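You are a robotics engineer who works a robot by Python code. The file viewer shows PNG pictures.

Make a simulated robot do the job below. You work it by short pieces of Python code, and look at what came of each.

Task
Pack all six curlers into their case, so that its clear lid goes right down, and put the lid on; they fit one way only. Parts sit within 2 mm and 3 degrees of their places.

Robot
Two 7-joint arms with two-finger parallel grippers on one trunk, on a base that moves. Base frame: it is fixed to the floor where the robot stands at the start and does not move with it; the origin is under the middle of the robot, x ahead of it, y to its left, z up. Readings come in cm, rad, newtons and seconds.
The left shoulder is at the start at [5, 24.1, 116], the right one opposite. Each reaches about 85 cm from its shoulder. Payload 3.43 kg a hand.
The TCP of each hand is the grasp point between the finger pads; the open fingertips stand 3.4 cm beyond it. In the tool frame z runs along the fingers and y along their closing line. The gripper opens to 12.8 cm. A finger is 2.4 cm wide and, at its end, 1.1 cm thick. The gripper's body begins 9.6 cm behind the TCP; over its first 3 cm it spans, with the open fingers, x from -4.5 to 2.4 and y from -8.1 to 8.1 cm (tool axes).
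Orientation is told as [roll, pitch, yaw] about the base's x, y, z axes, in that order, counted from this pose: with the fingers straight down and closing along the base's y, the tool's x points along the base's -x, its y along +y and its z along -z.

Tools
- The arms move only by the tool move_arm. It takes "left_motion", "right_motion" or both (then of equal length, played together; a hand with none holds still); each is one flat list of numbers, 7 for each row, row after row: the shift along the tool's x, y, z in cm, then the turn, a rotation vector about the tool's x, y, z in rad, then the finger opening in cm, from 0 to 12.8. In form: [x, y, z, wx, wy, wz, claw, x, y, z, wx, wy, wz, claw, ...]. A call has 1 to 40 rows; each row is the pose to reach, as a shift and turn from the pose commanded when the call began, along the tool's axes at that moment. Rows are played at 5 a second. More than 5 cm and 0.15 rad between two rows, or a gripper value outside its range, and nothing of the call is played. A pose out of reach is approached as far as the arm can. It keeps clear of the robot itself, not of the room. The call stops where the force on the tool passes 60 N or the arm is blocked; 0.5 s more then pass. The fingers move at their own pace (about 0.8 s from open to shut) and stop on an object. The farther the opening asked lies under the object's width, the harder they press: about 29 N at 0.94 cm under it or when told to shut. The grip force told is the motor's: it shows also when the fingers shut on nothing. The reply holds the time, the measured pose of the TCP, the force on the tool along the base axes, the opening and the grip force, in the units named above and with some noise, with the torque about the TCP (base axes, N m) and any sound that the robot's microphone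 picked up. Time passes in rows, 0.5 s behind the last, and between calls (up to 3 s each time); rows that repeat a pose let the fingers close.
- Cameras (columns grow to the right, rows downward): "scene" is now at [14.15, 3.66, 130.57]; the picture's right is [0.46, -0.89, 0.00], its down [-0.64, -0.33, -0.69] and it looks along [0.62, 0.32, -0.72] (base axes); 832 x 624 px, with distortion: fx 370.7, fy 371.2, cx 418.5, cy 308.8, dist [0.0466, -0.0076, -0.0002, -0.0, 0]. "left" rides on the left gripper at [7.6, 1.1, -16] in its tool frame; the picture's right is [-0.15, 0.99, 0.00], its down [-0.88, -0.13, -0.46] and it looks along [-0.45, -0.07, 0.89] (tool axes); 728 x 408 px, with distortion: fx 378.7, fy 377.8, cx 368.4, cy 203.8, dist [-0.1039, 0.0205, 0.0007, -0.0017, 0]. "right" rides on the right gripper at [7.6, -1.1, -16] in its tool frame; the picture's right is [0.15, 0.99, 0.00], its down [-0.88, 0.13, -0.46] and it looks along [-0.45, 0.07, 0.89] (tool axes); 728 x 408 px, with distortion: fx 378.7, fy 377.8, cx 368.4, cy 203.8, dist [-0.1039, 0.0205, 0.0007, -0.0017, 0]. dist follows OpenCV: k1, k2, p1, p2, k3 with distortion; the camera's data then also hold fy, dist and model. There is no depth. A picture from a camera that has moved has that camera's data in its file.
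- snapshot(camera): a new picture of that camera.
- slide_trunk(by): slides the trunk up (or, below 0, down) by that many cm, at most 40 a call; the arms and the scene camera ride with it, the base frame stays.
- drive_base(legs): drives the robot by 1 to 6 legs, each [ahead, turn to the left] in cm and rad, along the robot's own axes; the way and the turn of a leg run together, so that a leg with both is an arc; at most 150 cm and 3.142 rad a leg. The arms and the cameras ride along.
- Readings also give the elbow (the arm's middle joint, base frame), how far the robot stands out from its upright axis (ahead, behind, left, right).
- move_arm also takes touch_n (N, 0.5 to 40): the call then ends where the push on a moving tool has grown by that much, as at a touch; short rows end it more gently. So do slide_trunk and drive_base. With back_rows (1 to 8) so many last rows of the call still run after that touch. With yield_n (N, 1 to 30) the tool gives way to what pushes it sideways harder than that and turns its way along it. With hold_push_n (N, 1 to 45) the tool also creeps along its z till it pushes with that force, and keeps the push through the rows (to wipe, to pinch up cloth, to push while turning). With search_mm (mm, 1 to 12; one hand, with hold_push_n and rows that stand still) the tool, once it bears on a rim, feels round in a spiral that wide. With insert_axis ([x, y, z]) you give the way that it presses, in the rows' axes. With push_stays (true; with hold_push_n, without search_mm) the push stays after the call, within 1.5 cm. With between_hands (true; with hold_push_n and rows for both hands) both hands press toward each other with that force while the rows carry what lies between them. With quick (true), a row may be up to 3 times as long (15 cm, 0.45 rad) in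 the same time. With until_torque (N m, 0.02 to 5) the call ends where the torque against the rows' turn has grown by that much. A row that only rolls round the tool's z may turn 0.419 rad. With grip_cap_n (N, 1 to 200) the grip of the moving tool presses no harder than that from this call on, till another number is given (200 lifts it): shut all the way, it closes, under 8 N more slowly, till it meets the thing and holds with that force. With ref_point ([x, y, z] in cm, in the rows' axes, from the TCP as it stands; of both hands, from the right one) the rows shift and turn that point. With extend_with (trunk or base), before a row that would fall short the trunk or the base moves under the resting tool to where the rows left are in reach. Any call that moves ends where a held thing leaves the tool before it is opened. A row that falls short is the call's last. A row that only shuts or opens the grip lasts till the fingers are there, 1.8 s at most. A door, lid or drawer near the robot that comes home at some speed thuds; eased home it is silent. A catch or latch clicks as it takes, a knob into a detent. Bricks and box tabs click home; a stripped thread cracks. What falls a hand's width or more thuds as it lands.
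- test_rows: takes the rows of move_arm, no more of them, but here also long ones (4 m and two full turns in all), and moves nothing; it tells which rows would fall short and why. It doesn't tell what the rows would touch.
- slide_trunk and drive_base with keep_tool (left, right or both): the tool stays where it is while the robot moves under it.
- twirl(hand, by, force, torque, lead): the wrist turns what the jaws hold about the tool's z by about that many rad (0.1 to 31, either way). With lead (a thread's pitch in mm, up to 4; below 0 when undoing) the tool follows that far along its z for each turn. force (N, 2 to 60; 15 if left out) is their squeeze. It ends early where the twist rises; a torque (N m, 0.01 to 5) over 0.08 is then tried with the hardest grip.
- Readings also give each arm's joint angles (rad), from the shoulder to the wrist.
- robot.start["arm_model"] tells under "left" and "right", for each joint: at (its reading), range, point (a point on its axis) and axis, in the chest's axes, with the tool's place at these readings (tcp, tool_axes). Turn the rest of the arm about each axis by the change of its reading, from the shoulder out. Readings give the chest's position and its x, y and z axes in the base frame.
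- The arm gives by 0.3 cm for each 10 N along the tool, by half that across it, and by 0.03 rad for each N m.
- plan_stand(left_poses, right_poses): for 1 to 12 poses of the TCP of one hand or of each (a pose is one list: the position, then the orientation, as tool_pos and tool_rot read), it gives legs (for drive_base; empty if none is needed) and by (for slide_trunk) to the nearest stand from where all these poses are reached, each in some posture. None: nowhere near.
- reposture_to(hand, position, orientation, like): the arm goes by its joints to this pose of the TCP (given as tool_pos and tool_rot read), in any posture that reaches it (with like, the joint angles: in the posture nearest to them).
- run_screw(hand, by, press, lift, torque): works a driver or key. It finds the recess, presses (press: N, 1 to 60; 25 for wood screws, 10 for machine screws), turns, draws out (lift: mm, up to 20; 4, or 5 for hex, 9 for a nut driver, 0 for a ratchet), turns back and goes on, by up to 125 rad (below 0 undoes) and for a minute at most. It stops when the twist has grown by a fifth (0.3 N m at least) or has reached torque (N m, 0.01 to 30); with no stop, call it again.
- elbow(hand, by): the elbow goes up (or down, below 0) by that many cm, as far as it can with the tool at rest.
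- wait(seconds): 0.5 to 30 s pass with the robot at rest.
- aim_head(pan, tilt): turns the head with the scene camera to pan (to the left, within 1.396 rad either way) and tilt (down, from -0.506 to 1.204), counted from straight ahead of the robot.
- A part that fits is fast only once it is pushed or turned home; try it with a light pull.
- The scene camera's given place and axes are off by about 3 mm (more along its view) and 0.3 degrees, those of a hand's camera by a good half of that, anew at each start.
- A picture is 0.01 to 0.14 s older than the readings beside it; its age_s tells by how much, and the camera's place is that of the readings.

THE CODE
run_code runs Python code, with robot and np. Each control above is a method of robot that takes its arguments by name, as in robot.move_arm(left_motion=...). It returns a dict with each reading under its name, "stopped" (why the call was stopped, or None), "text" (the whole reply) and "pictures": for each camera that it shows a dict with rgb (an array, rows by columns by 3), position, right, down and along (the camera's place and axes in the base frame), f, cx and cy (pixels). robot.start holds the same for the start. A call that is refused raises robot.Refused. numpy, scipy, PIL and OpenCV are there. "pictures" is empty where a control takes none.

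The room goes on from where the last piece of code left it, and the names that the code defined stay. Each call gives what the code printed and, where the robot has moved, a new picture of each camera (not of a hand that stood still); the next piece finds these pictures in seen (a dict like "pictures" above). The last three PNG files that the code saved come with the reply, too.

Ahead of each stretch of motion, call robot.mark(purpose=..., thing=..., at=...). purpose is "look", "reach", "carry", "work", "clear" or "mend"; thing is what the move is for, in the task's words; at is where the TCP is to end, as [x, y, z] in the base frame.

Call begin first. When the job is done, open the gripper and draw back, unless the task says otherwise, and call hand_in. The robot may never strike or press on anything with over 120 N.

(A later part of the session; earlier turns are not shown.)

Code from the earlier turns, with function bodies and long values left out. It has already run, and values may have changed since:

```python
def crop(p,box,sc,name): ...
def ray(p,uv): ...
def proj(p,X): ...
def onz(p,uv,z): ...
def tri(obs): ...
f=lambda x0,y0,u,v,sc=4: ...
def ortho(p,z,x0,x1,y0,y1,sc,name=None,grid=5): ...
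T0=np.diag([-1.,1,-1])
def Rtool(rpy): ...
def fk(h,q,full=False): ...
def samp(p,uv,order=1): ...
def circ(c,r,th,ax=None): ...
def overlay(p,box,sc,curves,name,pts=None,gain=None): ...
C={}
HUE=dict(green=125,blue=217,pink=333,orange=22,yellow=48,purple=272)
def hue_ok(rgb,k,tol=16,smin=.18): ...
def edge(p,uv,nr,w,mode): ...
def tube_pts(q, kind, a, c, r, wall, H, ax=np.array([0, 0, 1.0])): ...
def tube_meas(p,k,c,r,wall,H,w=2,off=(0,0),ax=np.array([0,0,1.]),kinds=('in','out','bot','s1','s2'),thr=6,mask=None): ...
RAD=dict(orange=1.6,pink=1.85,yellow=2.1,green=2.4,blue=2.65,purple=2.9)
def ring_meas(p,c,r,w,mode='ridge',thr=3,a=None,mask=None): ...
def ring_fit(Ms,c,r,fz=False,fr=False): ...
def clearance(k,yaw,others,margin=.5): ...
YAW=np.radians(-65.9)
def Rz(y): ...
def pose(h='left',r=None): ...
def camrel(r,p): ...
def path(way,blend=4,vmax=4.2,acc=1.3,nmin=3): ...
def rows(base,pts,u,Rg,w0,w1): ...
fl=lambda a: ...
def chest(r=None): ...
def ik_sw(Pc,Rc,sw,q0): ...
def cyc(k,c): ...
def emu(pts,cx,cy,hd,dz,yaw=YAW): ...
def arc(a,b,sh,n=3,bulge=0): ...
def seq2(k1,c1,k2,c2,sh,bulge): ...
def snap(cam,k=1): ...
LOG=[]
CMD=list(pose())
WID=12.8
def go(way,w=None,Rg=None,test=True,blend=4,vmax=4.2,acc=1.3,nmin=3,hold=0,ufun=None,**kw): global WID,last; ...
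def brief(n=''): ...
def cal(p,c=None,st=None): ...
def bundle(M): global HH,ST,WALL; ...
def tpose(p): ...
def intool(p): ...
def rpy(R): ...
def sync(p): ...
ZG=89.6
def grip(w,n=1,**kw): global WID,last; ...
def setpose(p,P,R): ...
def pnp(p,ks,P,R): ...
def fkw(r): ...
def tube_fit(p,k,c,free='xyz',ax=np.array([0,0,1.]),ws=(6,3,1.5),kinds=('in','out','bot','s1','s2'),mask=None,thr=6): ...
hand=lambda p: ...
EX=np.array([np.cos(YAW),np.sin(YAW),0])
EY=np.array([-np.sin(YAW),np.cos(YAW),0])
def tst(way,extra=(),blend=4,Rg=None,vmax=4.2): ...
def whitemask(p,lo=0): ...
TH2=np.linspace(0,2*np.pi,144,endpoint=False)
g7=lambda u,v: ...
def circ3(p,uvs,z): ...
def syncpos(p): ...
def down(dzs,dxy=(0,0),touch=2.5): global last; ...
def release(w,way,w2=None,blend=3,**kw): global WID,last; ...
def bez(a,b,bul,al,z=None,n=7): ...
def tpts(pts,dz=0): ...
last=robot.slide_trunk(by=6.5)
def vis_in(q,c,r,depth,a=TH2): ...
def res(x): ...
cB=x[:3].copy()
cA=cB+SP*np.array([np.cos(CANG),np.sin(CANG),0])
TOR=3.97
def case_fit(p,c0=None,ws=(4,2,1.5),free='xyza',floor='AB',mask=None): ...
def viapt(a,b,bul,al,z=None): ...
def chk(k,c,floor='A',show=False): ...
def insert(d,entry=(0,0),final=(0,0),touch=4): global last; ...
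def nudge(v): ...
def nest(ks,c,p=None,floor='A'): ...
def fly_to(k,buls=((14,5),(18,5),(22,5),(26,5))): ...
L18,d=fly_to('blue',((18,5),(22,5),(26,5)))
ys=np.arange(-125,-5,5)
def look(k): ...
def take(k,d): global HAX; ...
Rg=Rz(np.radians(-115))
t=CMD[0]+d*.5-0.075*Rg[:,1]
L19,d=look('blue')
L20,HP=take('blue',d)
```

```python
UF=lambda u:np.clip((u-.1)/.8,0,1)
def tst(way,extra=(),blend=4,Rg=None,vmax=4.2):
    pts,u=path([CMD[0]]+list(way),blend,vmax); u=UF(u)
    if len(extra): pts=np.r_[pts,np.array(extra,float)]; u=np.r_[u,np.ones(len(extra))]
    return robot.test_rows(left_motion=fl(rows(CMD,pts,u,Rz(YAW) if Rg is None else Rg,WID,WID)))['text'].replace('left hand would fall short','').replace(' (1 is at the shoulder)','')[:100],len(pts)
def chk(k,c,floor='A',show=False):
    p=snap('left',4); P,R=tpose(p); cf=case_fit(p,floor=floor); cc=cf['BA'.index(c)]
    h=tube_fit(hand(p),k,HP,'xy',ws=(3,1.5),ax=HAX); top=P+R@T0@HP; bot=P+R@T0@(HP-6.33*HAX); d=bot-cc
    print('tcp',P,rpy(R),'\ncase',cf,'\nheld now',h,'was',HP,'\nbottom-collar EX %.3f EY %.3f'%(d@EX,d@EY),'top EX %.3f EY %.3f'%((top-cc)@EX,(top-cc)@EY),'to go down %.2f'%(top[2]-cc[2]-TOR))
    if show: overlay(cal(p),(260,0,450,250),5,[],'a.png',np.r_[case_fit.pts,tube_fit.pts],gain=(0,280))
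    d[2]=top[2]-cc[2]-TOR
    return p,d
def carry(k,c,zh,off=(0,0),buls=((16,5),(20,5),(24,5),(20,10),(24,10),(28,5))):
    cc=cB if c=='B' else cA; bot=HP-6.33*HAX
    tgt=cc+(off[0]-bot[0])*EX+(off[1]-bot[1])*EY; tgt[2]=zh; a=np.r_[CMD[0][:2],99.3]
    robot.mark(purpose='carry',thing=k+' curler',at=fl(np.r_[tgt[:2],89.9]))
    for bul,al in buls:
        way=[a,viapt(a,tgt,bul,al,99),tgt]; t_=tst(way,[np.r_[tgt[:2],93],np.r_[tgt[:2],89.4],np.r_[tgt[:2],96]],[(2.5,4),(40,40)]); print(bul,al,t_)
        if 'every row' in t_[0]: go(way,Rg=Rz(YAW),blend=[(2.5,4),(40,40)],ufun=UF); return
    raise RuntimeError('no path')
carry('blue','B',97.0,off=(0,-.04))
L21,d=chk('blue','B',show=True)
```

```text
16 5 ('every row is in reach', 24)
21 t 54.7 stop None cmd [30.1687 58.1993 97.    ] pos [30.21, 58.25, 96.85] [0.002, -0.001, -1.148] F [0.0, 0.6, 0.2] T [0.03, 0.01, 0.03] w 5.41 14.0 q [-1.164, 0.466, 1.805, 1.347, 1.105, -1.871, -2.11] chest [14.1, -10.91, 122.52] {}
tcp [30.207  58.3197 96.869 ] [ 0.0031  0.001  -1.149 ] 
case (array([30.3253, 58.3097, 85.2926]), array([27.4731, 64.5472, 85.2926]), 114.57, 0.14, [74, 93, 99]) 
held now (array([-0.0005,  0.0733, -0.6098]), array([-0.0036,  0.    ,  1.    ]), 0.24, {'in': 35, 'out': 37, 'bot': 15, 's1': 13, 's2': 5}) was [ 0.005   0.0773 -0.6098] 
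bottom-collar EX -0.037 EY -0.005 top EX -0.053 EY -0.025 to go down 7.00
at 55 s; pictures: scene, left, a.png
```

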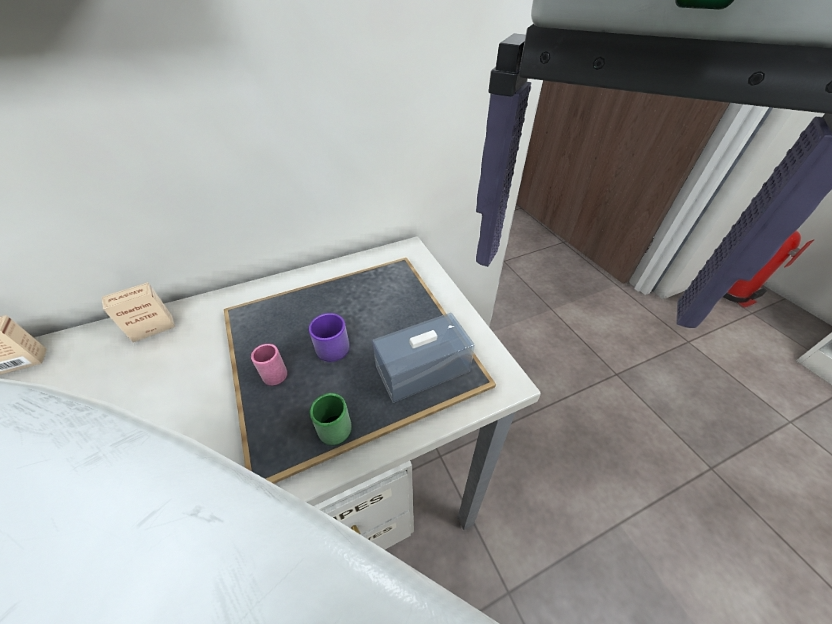

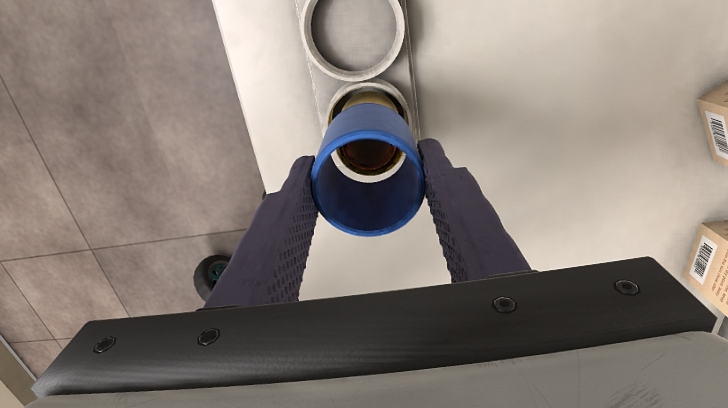

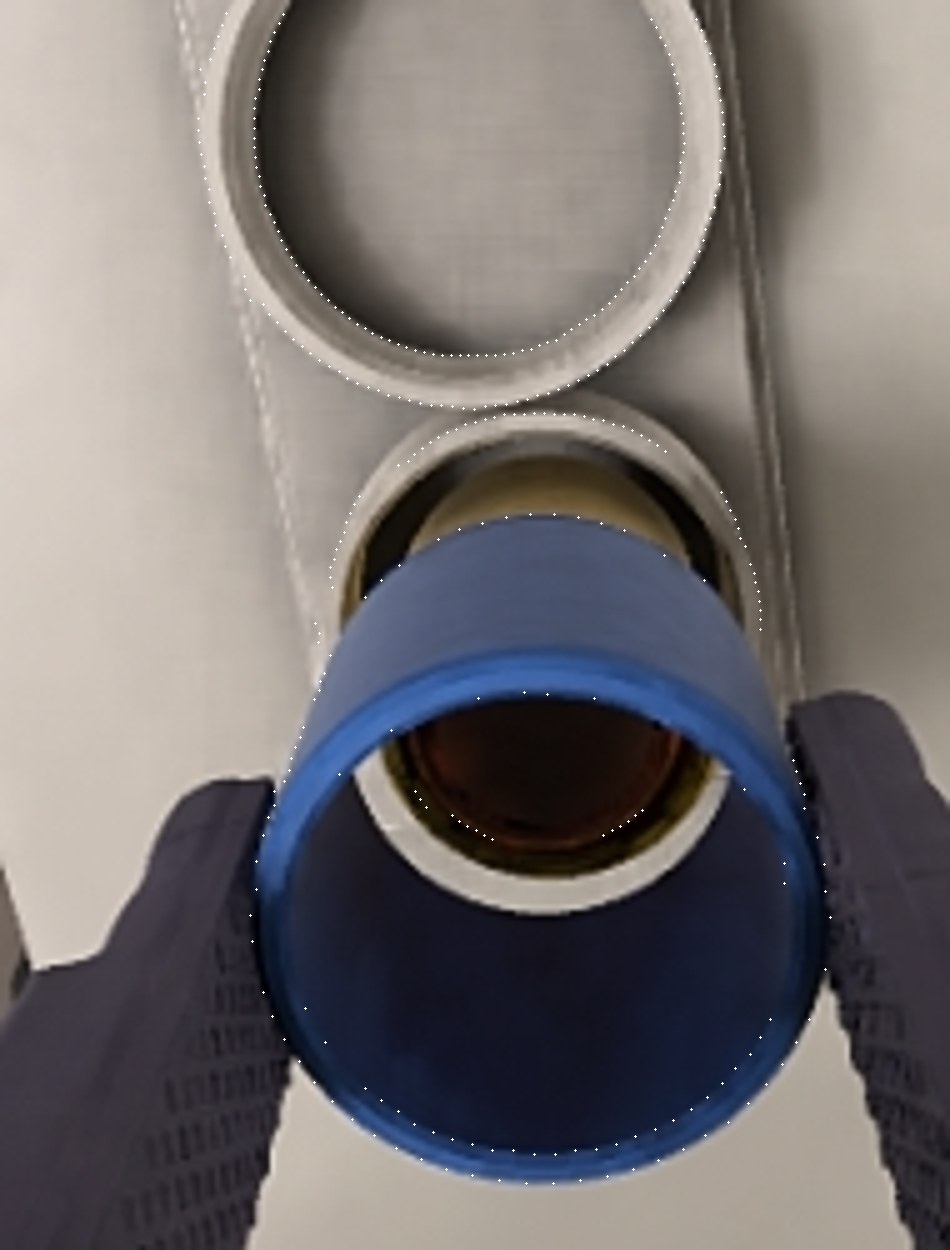

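```python
def stage(d,leave,entry=(0,0),final=(0,0),touch=4):
    global last
    D=d[2]-leave; dz=np.r_[.12,np.linspace(.4,D,int(np.ceil((D-.4)/.48))+1)]
    u=np.clip((dz-1.5)/(D-2),0,1)[:,None]; o=np.array(entry)*(1-u)+np.array(final)*u
    pts=CMD[0]-np.r_[d[:2],0]+o[:,:1]*EX+o[:,1:]*EY-np.outer(dz,[0,0,1])
    rw=rows(CMD,pts,np.ones(len(pts)),CMD[1],WID,WID); z0=last['left_tool_pos'][2]
    t_=robot.test_rows(left_motion=fl(rw))['text']
    if 'every row' not in t_: raise RuntimeError(t_)
    last=robot.move_arm(left_motion=fl(rw),touch_n=touch); went=z0-last['left_tool_pos'][2]
    CMD[0]=np.array([np.interp(went,dz,pts[:,j]) for j in range(3)]) if last['stopped'] else pts[-1].copy()
    LOG.append((last,CMD[0].copy())); brief(len(rw)); print('went',round(went,2),'of',round(D,2))
stage(d,2.75,(0,.08),(0,.02))
L22,d=chk('blue','B',show=True)
```

```text
11 t 57.3 stop None cmd [30.2066 58.1759 92.7532] pos [30.23, 58.31, 92.61] [0.001, -0.001, -1.148] F [0.9, 0.2, 0.5] T [0.03, 0.02, 0.01] w 5.41 14.5 q [-1.103, 0.445, 1.723, 1.325, 1.065, -1.791, -2.126] chest [14.1, -10.9, 122.52] {}
went 4.24 of 4.25
tcp [30.2583 58.2304 92.5082] [ 0.0022 -0.0001 -1.148 ] 
case (array([30.3399, 58.2239, 85.0914]), array([27.4097, 64.4251, 85.0914]), 115.29, 0.11, [57, 92, 97]) 
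held now (array([ 0.0017,  0.077 , -0.6098]), array([-0.0036,  0.    ,  1.    ]), 0.2, {'in': 33, 'out': 37, 'bot': 20, 's1': 9, 's2': 5}) was [ 0.005   0.0773 -0.6098] 
bottom-collar EX -0.011 EY 0.021 top EX -0.034 EY 0.007 to go down 2.84
at 57 s; pictures: scene, left, a.png
```

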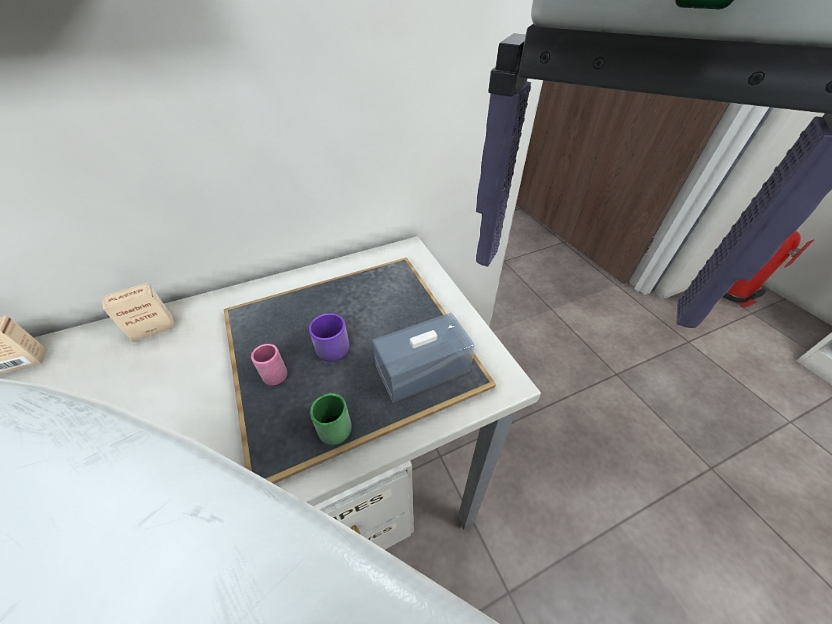

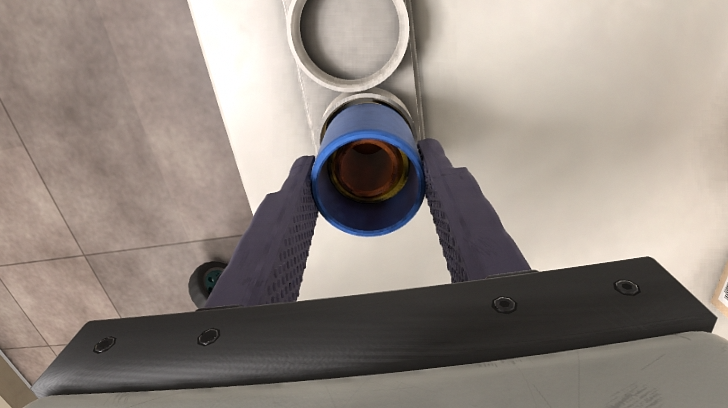

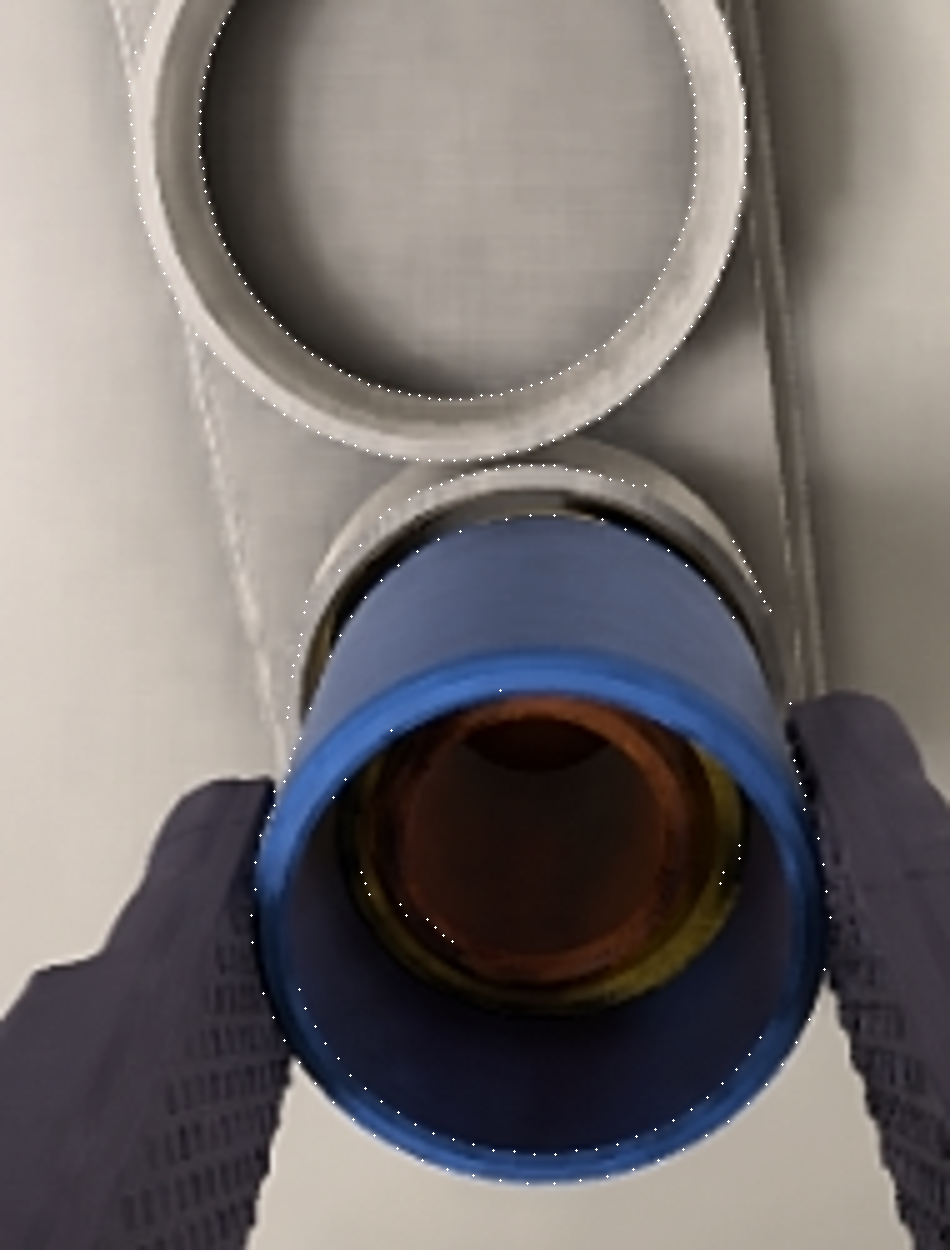

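```python
def chk(k,c,floor='A',show=False,free='xyz',mask=None):
    p=snap('left',4); P,R=tpose(p); cf=case_fit(p,floor=floor,free=free,mask=mask); cc=cf['BA'.index(c)]
    h=tube_fit(hand(p),k,HP,'xy',ws=(3,1.5),ax=HAX); top=P+R@T0@HP; bot=P+R@T0@(HP-6.33*HAX); d=bot-cc
    print('tcp',P,rpy(R),'\ncase',cf,'\nheld now',h[0],h[2:],'was',HP,'\nbottom-collar EX %.3f EY %.3f'%(d@EX,d@EY),'top EX %.3f EY %.3f'%((top-cc)@EX,(top-cc)@EY),'to go down %.2f'%(top[2]-cc[2]-TOR))
    if show: overlay(cal(p),(260,0,470,270),4,[],'a.png',np.r_[case_fit.pts,tube_fit.pts],gain=(0,280))
    d[2]=top[2]-cc[2]-TOR
    return p,d
L22,d=chk('blue','B')
d[:2]*=.5
insert(d)
L23,d=chk('blue','B',show=True)
```

```text
tcp [30.2583 58.2304 92.5082] [ 0.0022 -0.0001 -1.148 ] 
case (array([30.2658, 58.1927, 85.1006]), array([27.4106, 64.4288, 85.1006]), 114.6, 0.11, [50, 92, 97]) 
held now [ 0.001   0.0774 -0.6098] (0.2, {'in': 33, 'out': 36, 'bot': 19, 's1': 10, 's2': 4}) was [ 0.005   0.0773 -0.6098] 
bottom-collar EX -0.009 EY 0.101 top EX -0.033 EY 0.087 to go down 2.83
12 t 59.9 stop stopped in row 11 (left hand): the force on the tool changed by as much as was asked; the commanded pose now lies on the row's line, as far along as the tool got cmd [30.1624 58.151  90.0132] pos [30.25, 58.19, 89.87] [0.002, -0.001, -1.148] F [0.5, 0.2, 0.7] T [0.05, -0.02, -0.03] w 5.41 13.5 q [-1.066, 0.429, 1.674, 1.307, 1.04, -1.737, -2.138] chest [14.1, -10.92, 122.51] {}
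went 2.74 of 2.83
tcp [30.289  58.1832 89.8236] [ 0.0018  0.0019 -1.1496] 
case (array([30.393 , 58.2581, 85.2223]), array([27.5377, 64.4942, 85.2223]), 114.6, 0.11, [31, 87, 94]) 
held now [-0.0233  0.0745 -0.6098] (0.29, {'in': 21, 'out': 37, 'bot': 1, 's1': 16, 's2': 11}) was [ 0.005   0.0773 -0.6098] 
bottom-collar EX 0.040 EY -0.035 top EX 0.030 EY -0.047 to go down 0.02
at 60 s; pictures: scene, left, a.png
```

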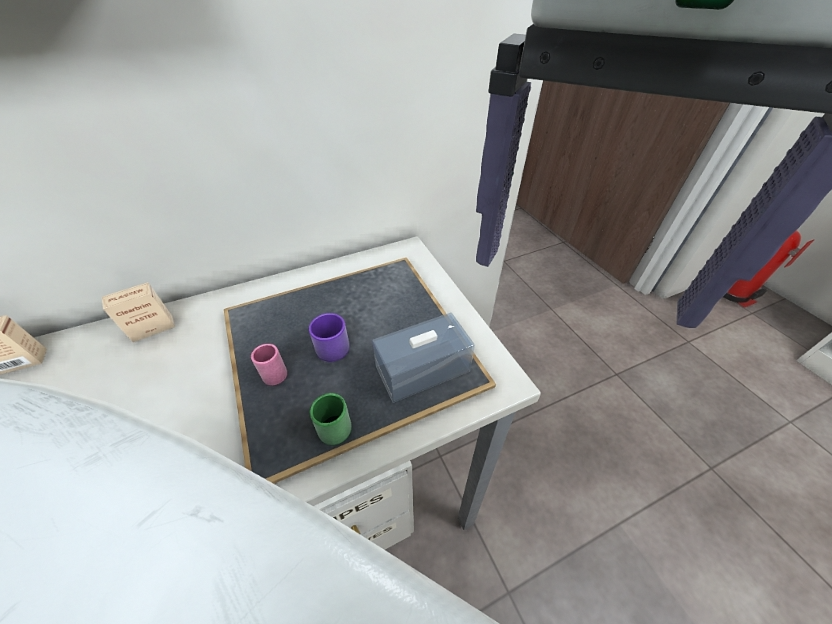

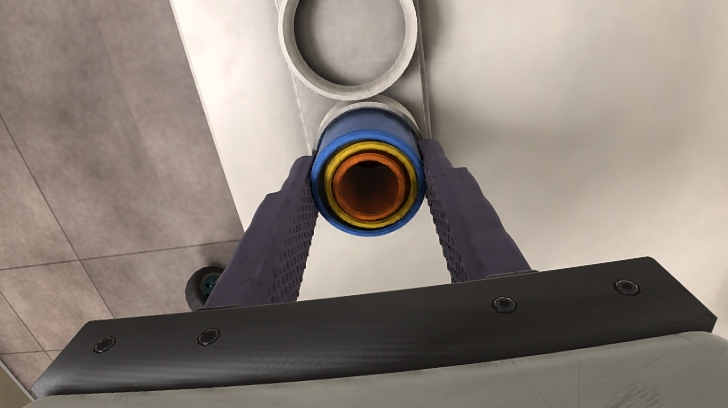

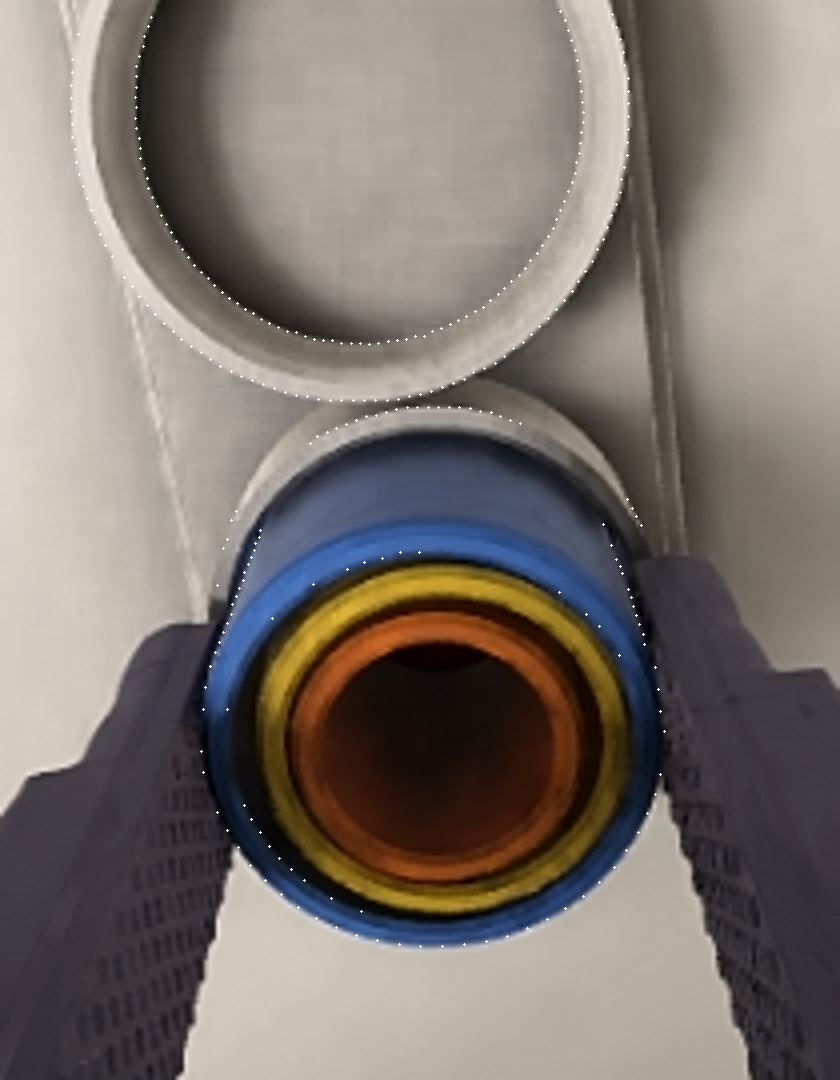

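```python
def fly_to(k,w,buls=((18,5),(22,5),(26,5),(14,5)),Rg=None):
    Rg=Rz(YAW) if Rg is None else Rg
    g=C[k]-0.075*Rg[:,1]+[0,-.1,0]; h=np.r_[g[:2],94.3]; a=np.r_[CMD[0][:2],96.8]
    robot.mark(purpose='reach',thing=k+' curler',at=fl(np.r_[g[:2],ZG]))
    for bul,al in buls:
        way=[a,viapt(a,h,bul,al,98),h]; t_=tst(way,[np.r_[g[:2],ZG],np.r_[g[:2],98]],[(2.5,4),(40,40)],Rg); print(bul,al,t_)
        if 'every row' in t_[0]: go(way,w=w,Rg=Rg,blend=[(2.5,4),(40,40)],ufun=UF); return look(k)
    raise RuntimeError('no path')
print('clear',clearance('pink',YAW,['green','purple'],.6))
robot.mark(purpose='clear',thing='blue curler',at=fl(CMD[0]+[0,0,6]))
grip(6.9)
L24=snap('left',4)
L25,d=fly_to('pink',5.2,((16,5),(20,5),(24,5)))
```

```text
clear 6.305541936151312
 t 60.4 stop None cmd [30.1624 58.151  90.0132] pos [30.25, 58.18, 89.87] [0.002, -0.001, -1.148] F [-0.7, 0.5, -0.5] T [-0.03, 0.01, -0.01] w 6.92 0.0 q [-1.066, 0.429, 1.674, 1.309, 1.04, -1.737, -2.138] chest [14.1, -10.91, 122.51] {'left_mean force': [-0.11, -0.49, 0.25], 'right_mean force': [0.38, 0.13, 0.32]}
16 5 ('every row is in reach', 22)
20 t 64.8 stop None cmd [64.3633 10.0233 94.3   ] pos [64.45, 10.1, 94.2] [0.0, 0.003, -1.148] F [0.4, 1.0, -0.1] T [0.01, 0.01, 0.01] w 5.2 0.0 q [-0.747, 1.635, 0.557, 2.051, 1.525, -1.381, -0.143] chest [14.11, -10.82, 122.42] {}
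tcp [64.3627 10.0836 94.1473] [-0.0005  0.0031 -1.1503] tube (array([64.4495, 10.0284, 89.1044]), array([0., 0., 1.]), 0.12, {'in': 44, 'out': 40, 's1': 5, 's2': 1}) rel [ 0.1012  0.059  -5.0426]
at 65 s; pictures: scene, left
```

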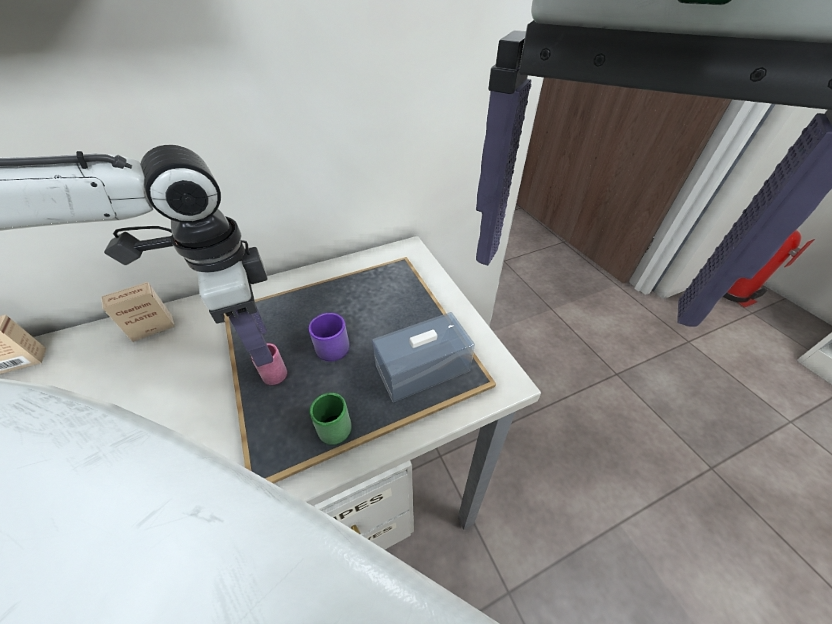

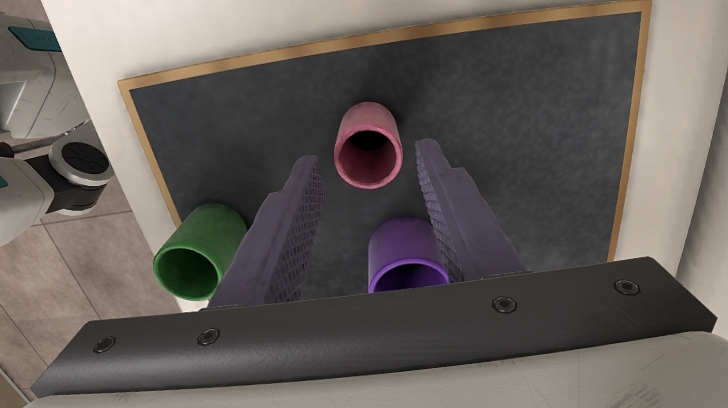

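```python
HUE['pink']=346
L25,d=look('pink')
L26,HP=take('pink',d)
assert 3.7<last['left_width']<4.1
carry('pink','A',97.6,off=(.03,-.06))
L27,d=chk('pink','A',show=True,free='xyz')
```

```text
tcp [64.3627 10.0836 94.1473] [-0.0005  0.0031 -1.1503] tube (array([64.4507, 10.0242, 89.1048]), array([0., 0., 1.]), 0.16, {'in': 58, 'out': 40, 'bot': 24, 's1': 16, 's2': 16}) rel [ 0.1056  0.0584 -5.0422]
5 t 66.1 stop None cmd [64.3828  9.9332 89.9075] pos [64.59, 10.08, 89.87] [-0.002, 0.001, -1.148] F [-0.9, -0.4, -0.5] T [0.01, 0.01, -0.02] w 5.2 0.0 q [-0.848, 1.707, 0.482, 2.016, 1.492, -1.197, -0.124] chest [14.12, -10.83, 122.42] {}
 t 67.3 stop None cmd [64.3828  9.9332 89.9075] pos [64.59, 10.09, 89.86] [-0.002, 0.001, -1.148] F [-0.2, -0.3, -0.5] T [0.03, 0.01, -0.03] w 3.9 13.7 q [-0.848, 1.707, 0.482, 2.016, 1.492, -1.197, -0.124] chest [14.12, -10.83, 122.42] {'left_mean force': [-0.04, 0.02, -0.01], 'right_mean force': [-0.25, 0.08, 0.05]}
vertical in hand [-0.0007 -0.0024  1.    ]
(array([-0.0369,  0.0786, -0.6947]), array([ 0.0008, -0.0011,  1.    ]), 0.2, {'in': 67, 'out': 31, 'bot': 24, 's1': 16, 's2': 16})
(array([-0.0421,  0.0797, -0.6876]), array([-0.0007,  0.    ,  1.    ]), 0.19, {'in': 67, 'out': 32, 'bot': 24, 's1': 16, 's2': 15}) [64.3817 10.0249 89.7174] [-0.0024  0.0007 -1.1513]
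16 5 ('every row is in reach', 25)
22 t 72.1 stop None cmd [27.3319 64.3392 97.6   ] pos [27.48, 64.38, 97.37] [-0.002, 0.001, -1.148] F [-0.3, 0.4, -0.2] T [0.01, -0.03, 0.0] w 3.89 13.2 q [-1.164, 0.649, 1.977, 0.93, 0.895, -1.854, -2.4] chest [14.16, -10.94, 122.44] {}
tcp [27.3716 64.3249 97.4581] [-0.0019 -0.0008 -1.1523] 
case (array([30.2336, 58.1707, 85.2489]), array([27.3784, 64.4068, 85.2489]), 114.6, 0.16, [9, 108, 30]) 
held now [-0.0396  0.0801 -0.6876] (0.19, {'in': 56, 'out': 32, 'bot': 23, 's1': 15, 's2': 14}) was [-0.0421  0.0797 -0.6876] 
bottom-collar EX 0.040 EY 0.027 top EX 0.031 EY 0.039 to go down 7.55
at 72 s; pictures: scene, left, a.png
```

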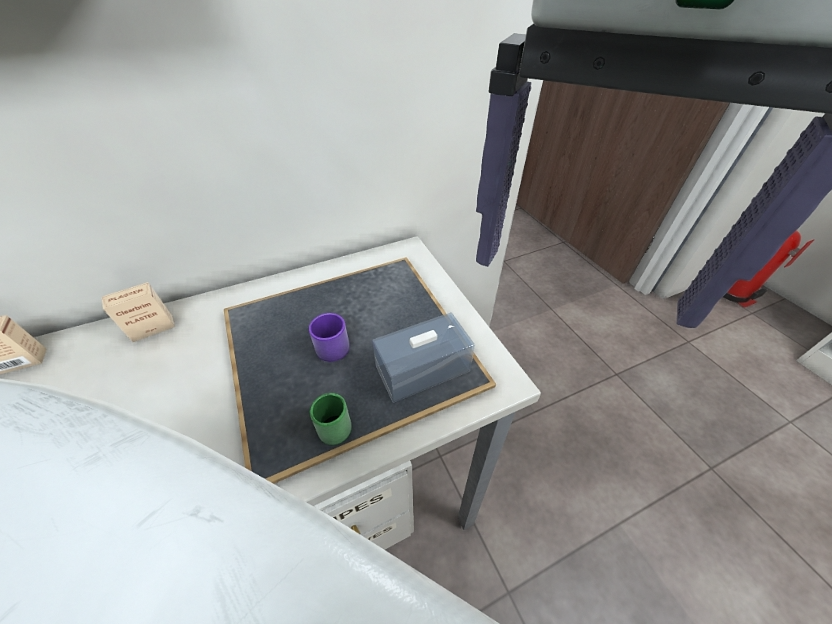

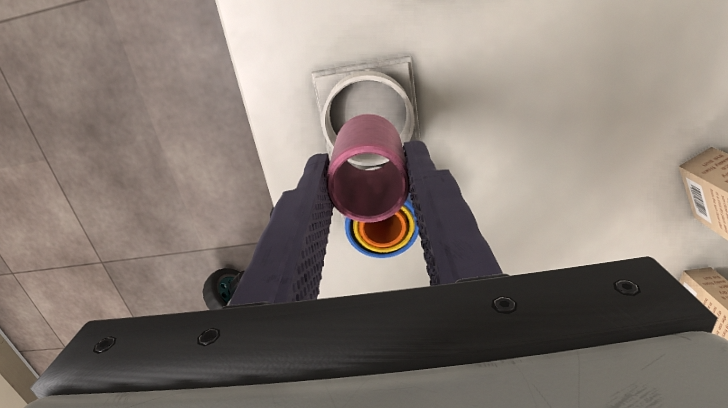

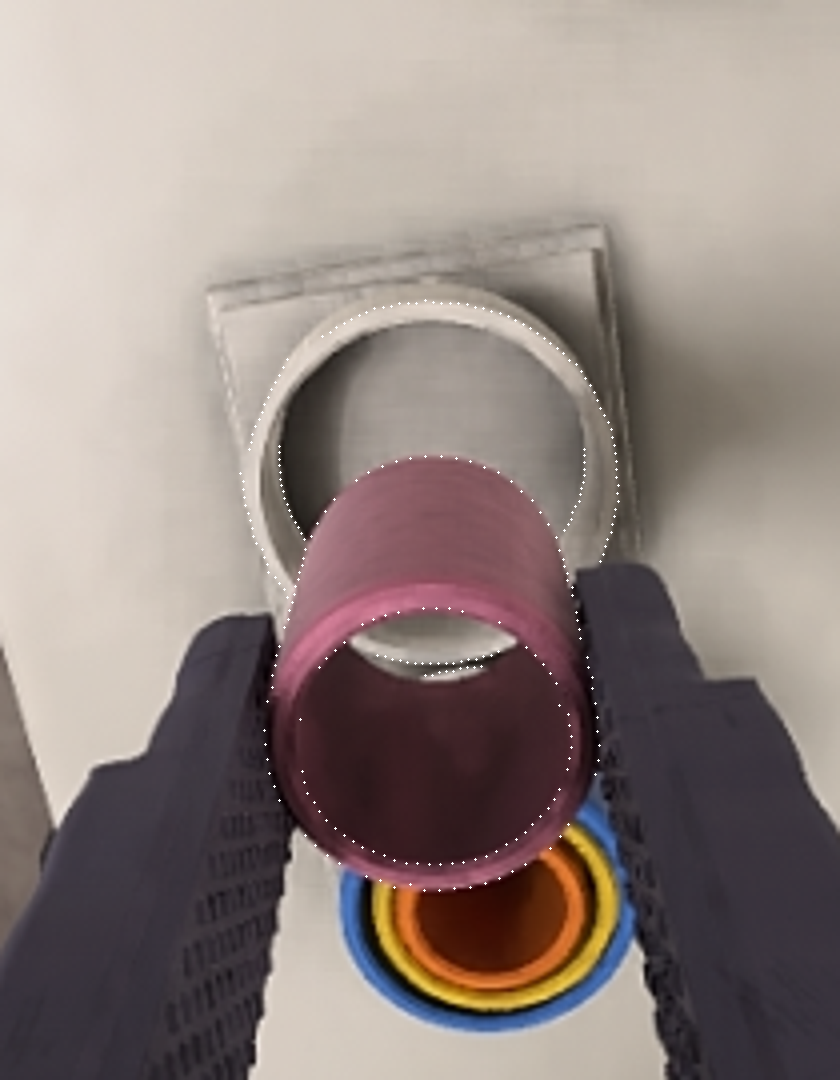

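```python
def chk(k,c,floor='A',show=False,free='xyz',mask=None,togo=None,p=None):
    p=snap('left',4) if p is None else p; P,R=tpose(p); top=P+R@T0@HP; bot=P+R@T0@(HP-6.33*HAX)
    h=tube_fit(hand(p),k,HP,'xy',ws=(3,1.5),ax=HAX); print('tcp',P,rpy(R),'held now',h[0],h[2:],'was',HP)
    for tg in ([None] if togo is None else [None,togo]):
        cf=case_fit(p,floor=floor,free=free if tg is None else 'xy',mask=mask,c0=None if tg is None else np.r_[cB[:2],top[2]-TOR-tg]); cc=cf['BA'.index(c)]; d=bot-cc
        print('case',cf,'\n  bottom-collar EX %.3f EY %.3f'%(d@EX,d@EY),'top EX %.3f EY %.3f'%((top-cc)@EX,(top-cc)@EY),'to go down %.2f'%(top[2]-cc[2]-TOR))
    if show: overlay(cal(p),(270,40,480,330),4,[],'a.png',np.r_[case_fit.pts,tube_fit.pts],gain=(0,280))
    d[2]=top[2]-cc[2]-TOR
    return p,d
go([CMD[0]-d*[.5,.5,1]+[0,0,.6]],acc=.8)
L28,d=chk('pink','A',show=True,togo=.6)
```

```text
6 t 73.7 stop None cmd [27.3114 64.352  90.6486] pos [27.36, 64.58, 90.5] [-0.002, 0.003, -1.148] F [0.3, 0.0, -0.3] T [0.0, -0.02, 0.0] w 3.89 13.4 q [-1.052, 0.627, 1.859, 0.869, 0.859, -1.714, -2.429] chest [14.16, -10.94, 122.44] {}
tcp [27.3253 64.4556 90.5256] [-0.0024  0.0023 -1.1523] held now [-0.0382  0.0777 -0.6876] (0.21, {'in': 62, 'out': 37, 'bot': 23, 's1': 15, 's2': 14}) was [-0.0421  0.0797 -0.6876]
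case (array([30.2609, 58.2603, 85.8462]), array([27.4056, 64.4964, 85.8462]), 114.6, 0.35, [14, 52, 6]) 
  bottom-collar EX -0.049 EY -0.027 top EX -0.039 EY -0.012 to go down 0.02
case (array([30.254 , 58.155 , 85.2679]), array([27.3988, 64.3911, 85.2679]), 114.6, 0.23, [8, 51, 7]) 
  bottom-collar EX -0.142 EY 0.022 top EX -0.132 EY 0.037 to go down 0.60
at 74 s; pictures: scene, left, a.png
```

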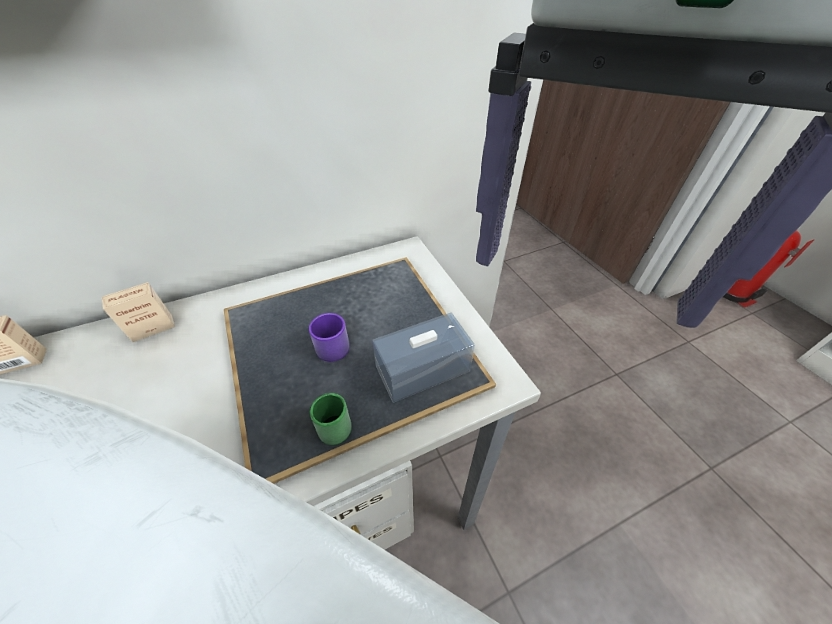

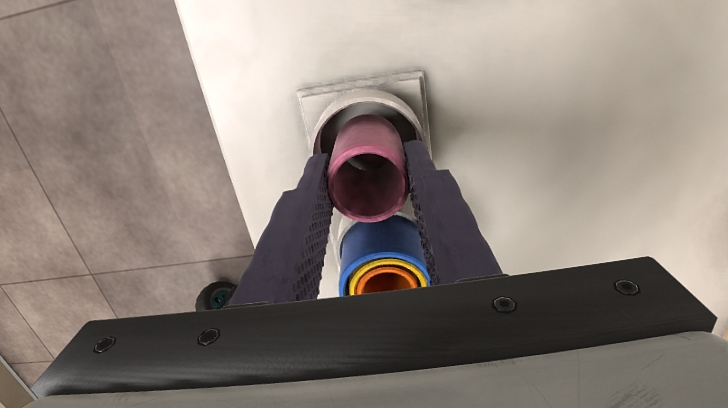

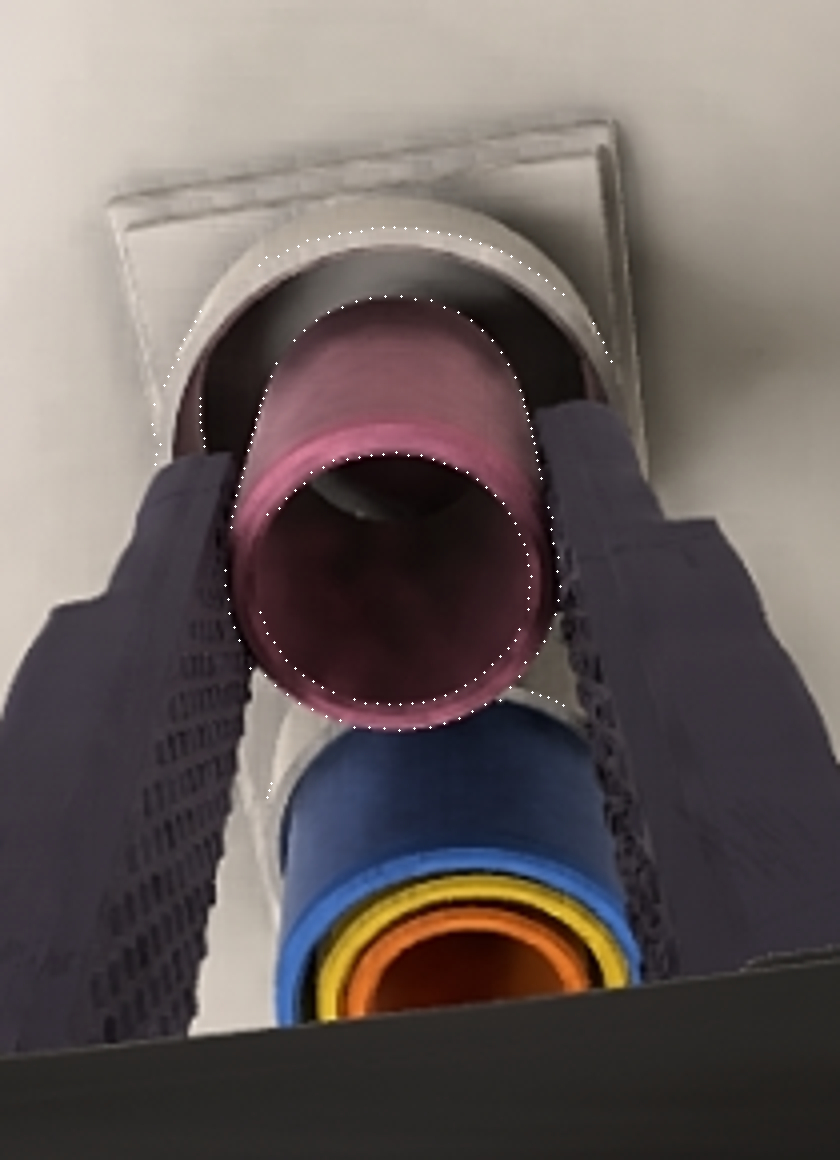

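```python
down([.15,.35,.5,.62,.75,.9,1.05,1.2],dxy=(0.10*EX-0.01*EY)[:2],touch=3.5)
L29,d=chk('pink','A',show=True,togo=0)
```

```text
8 t 75.4 stop stopped in row 6 (left hand): the force on the tool changed by as much as was asked; the commanded pose now lies on the row's line, as far along as the tool got cmd [27.3431 64.2566 89.9986] pos [27.35, 64.41, 89.85] [-0.002, 0.001, -1.148] F [-0.2, 0.5, -0.2] T [0.0, 0.02, 0.01] w 3.89 13.5 q [-1.042, 0.621, 1.848, 0.874, 0.857, -1.707, -2.428] chest [14.16, -10.94, 122.44] {}
tcp [27.4293 64.3618 90.0178] [-0.0005  0.0004 -1.1517] held now [-0.036   0.0779 -0.6876] (0.21, {'in': 63, 'out': 37, 'bot': 24, 's1': 16, 's2': 14}) was [-0.0421  0.0797 -0.6876]
case (array([30.3115, 58.2659, 85.6626]), array([27.4562, 64.502 , 85.6626]), 114.6, 0.34, [17, 51, 7]) 
  bottom-collar EX 0.077 EY -0.006 top EX 0.075 EY -0.002 to go down -0.30
case (array([30.3133, 58.2144, 85.3602]), array([27.458 , 64.4504, 85.3602]), 114.6, 0.31, [14, 53, 8]) 
  bottom-collar EX 0.029 EY 0.014 top EX 0.027 EY 0.017 to go down -0.00
at 75 s; pictures: scene, left, a.png
```

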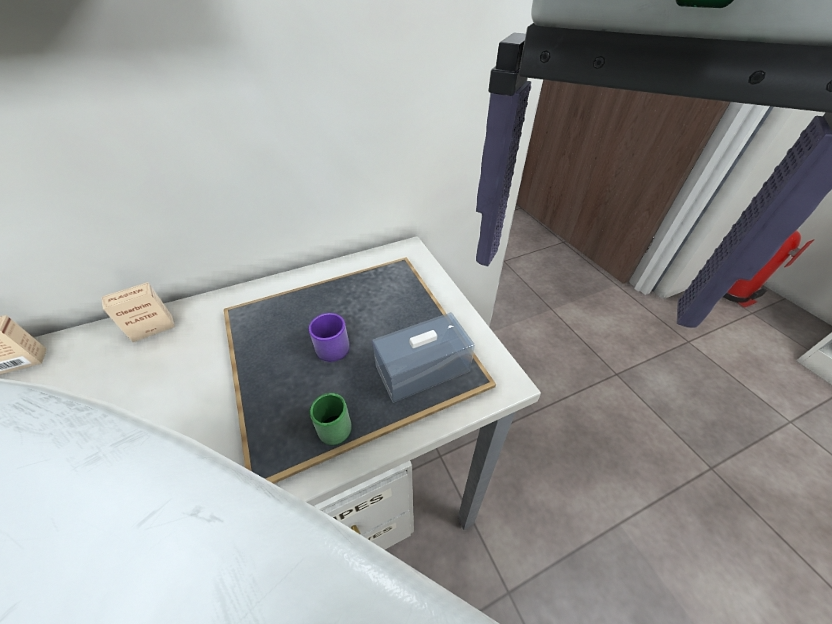

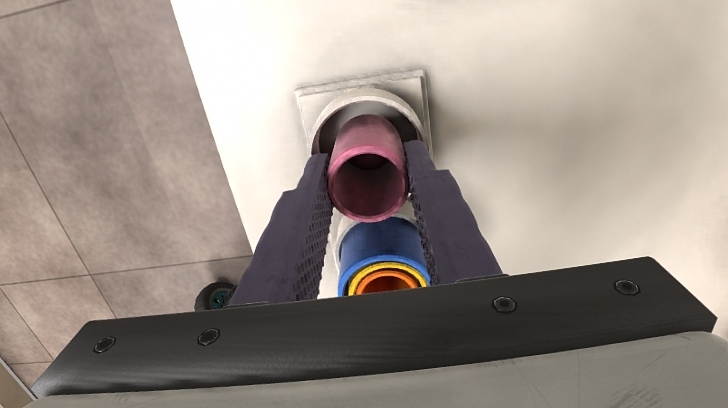

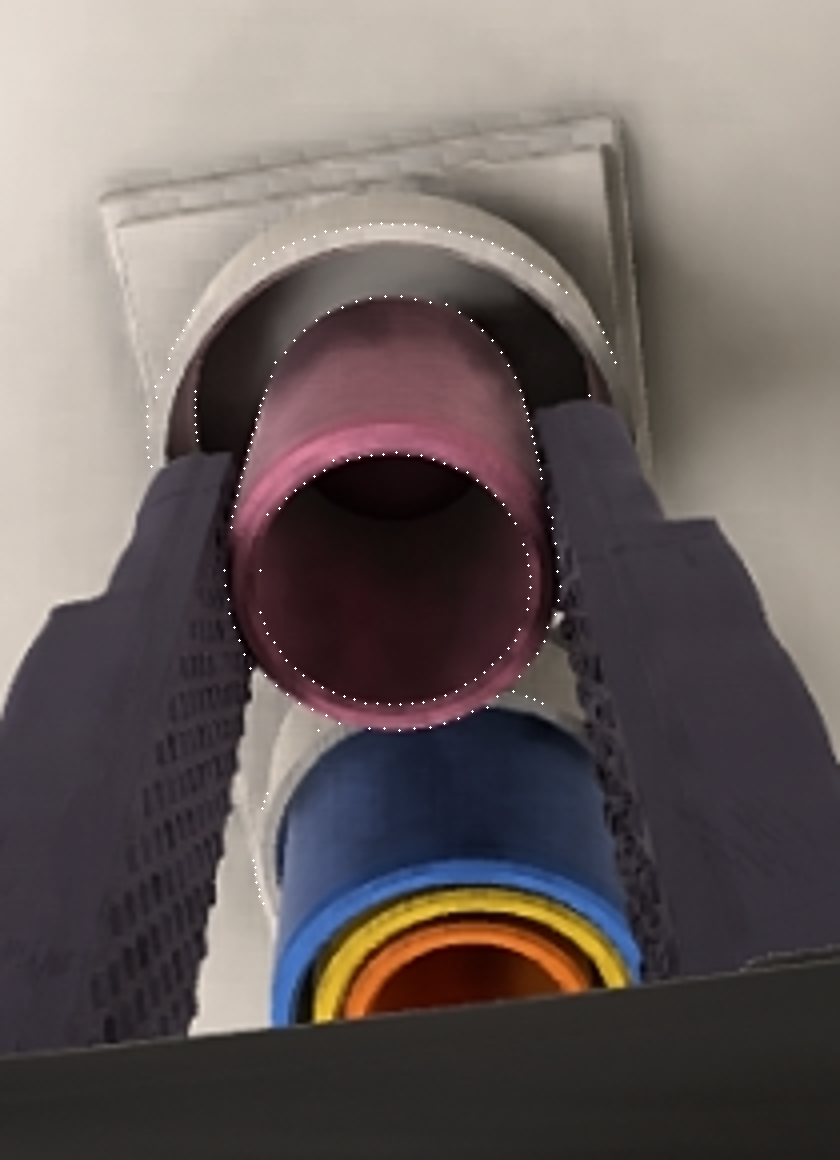

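```python
print('clear',clearance('green',YAW,['purple'],.6))
robot.mark(purpose='clear',thing='pink curler',at=fl(CMD[0]+[0,0,6]))
grip(6.2)
L30=snap('left',4); cf=case_fit(L30,floor='A',free='xy',c0=np.r_[cB[:2],tpose(L30)[0][2]+HP[2]-TOR]); t=tube_fit(L30,'pink',cf[1]+[0,0,TOR],'xy'); print('pink after release',(t[0]-cf[1])@EX,(t[0]-cf[1])@EY)
L31,d=fly_to('green',6.2,((20,5),(24,5),(28,5),(28,0),(32,0)))
```

```text
clear 8.190403101845185
 t 76.1 stop None cmd [27.3431 64.2566 89.9986] pos [27.34, 64.41, 89.84] [-0.002, 0.001, -1.148] F [0.0, -0.6, -0.7] T [-0.01, 0.0, 0.01] w 6.23 0.1 q [-1.042, 0.621, 1.848, 0.874, 0.857, -1.707, -2.428] chest [14.16, -10.94, 122.44] {'left_mean force': [-0.18, 0.01, 0.03], 'right_mean force': [0.12, -0.14, -0.25]}
pink after release 0.028381648824484774 0.000780395065955582
20 5 ('every row is in reach', 26)
24 t 81.4 stop None cmd [54.4856 -1.6466 94.3   ] pos [54.54, -1.63, 94.25] [-0.002, 0.005, -1.148] F [-0.4, 0.1, 0.1] T [0.02, -0.02, -0.02] w 6.23 0.0 q [-0.845, 2.124, 0.543, 2.354, 1.574, -1.058, 0.48] chest [14.16, -10.94, 122.45] {}
tcp [54.5049 -1.6581 94.2604] [-0.0003  0.0039 -1.1482] tube (array([54.6059, -1.646 , 89.0183]), array([0., 0., 1.]), 0.12, {'in': 55, 'out': 23, 's1': 1, 's2': 2}) rel [ 0.051   0.0985 -5.2419]
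at 81 s; pictures: scene, left
```

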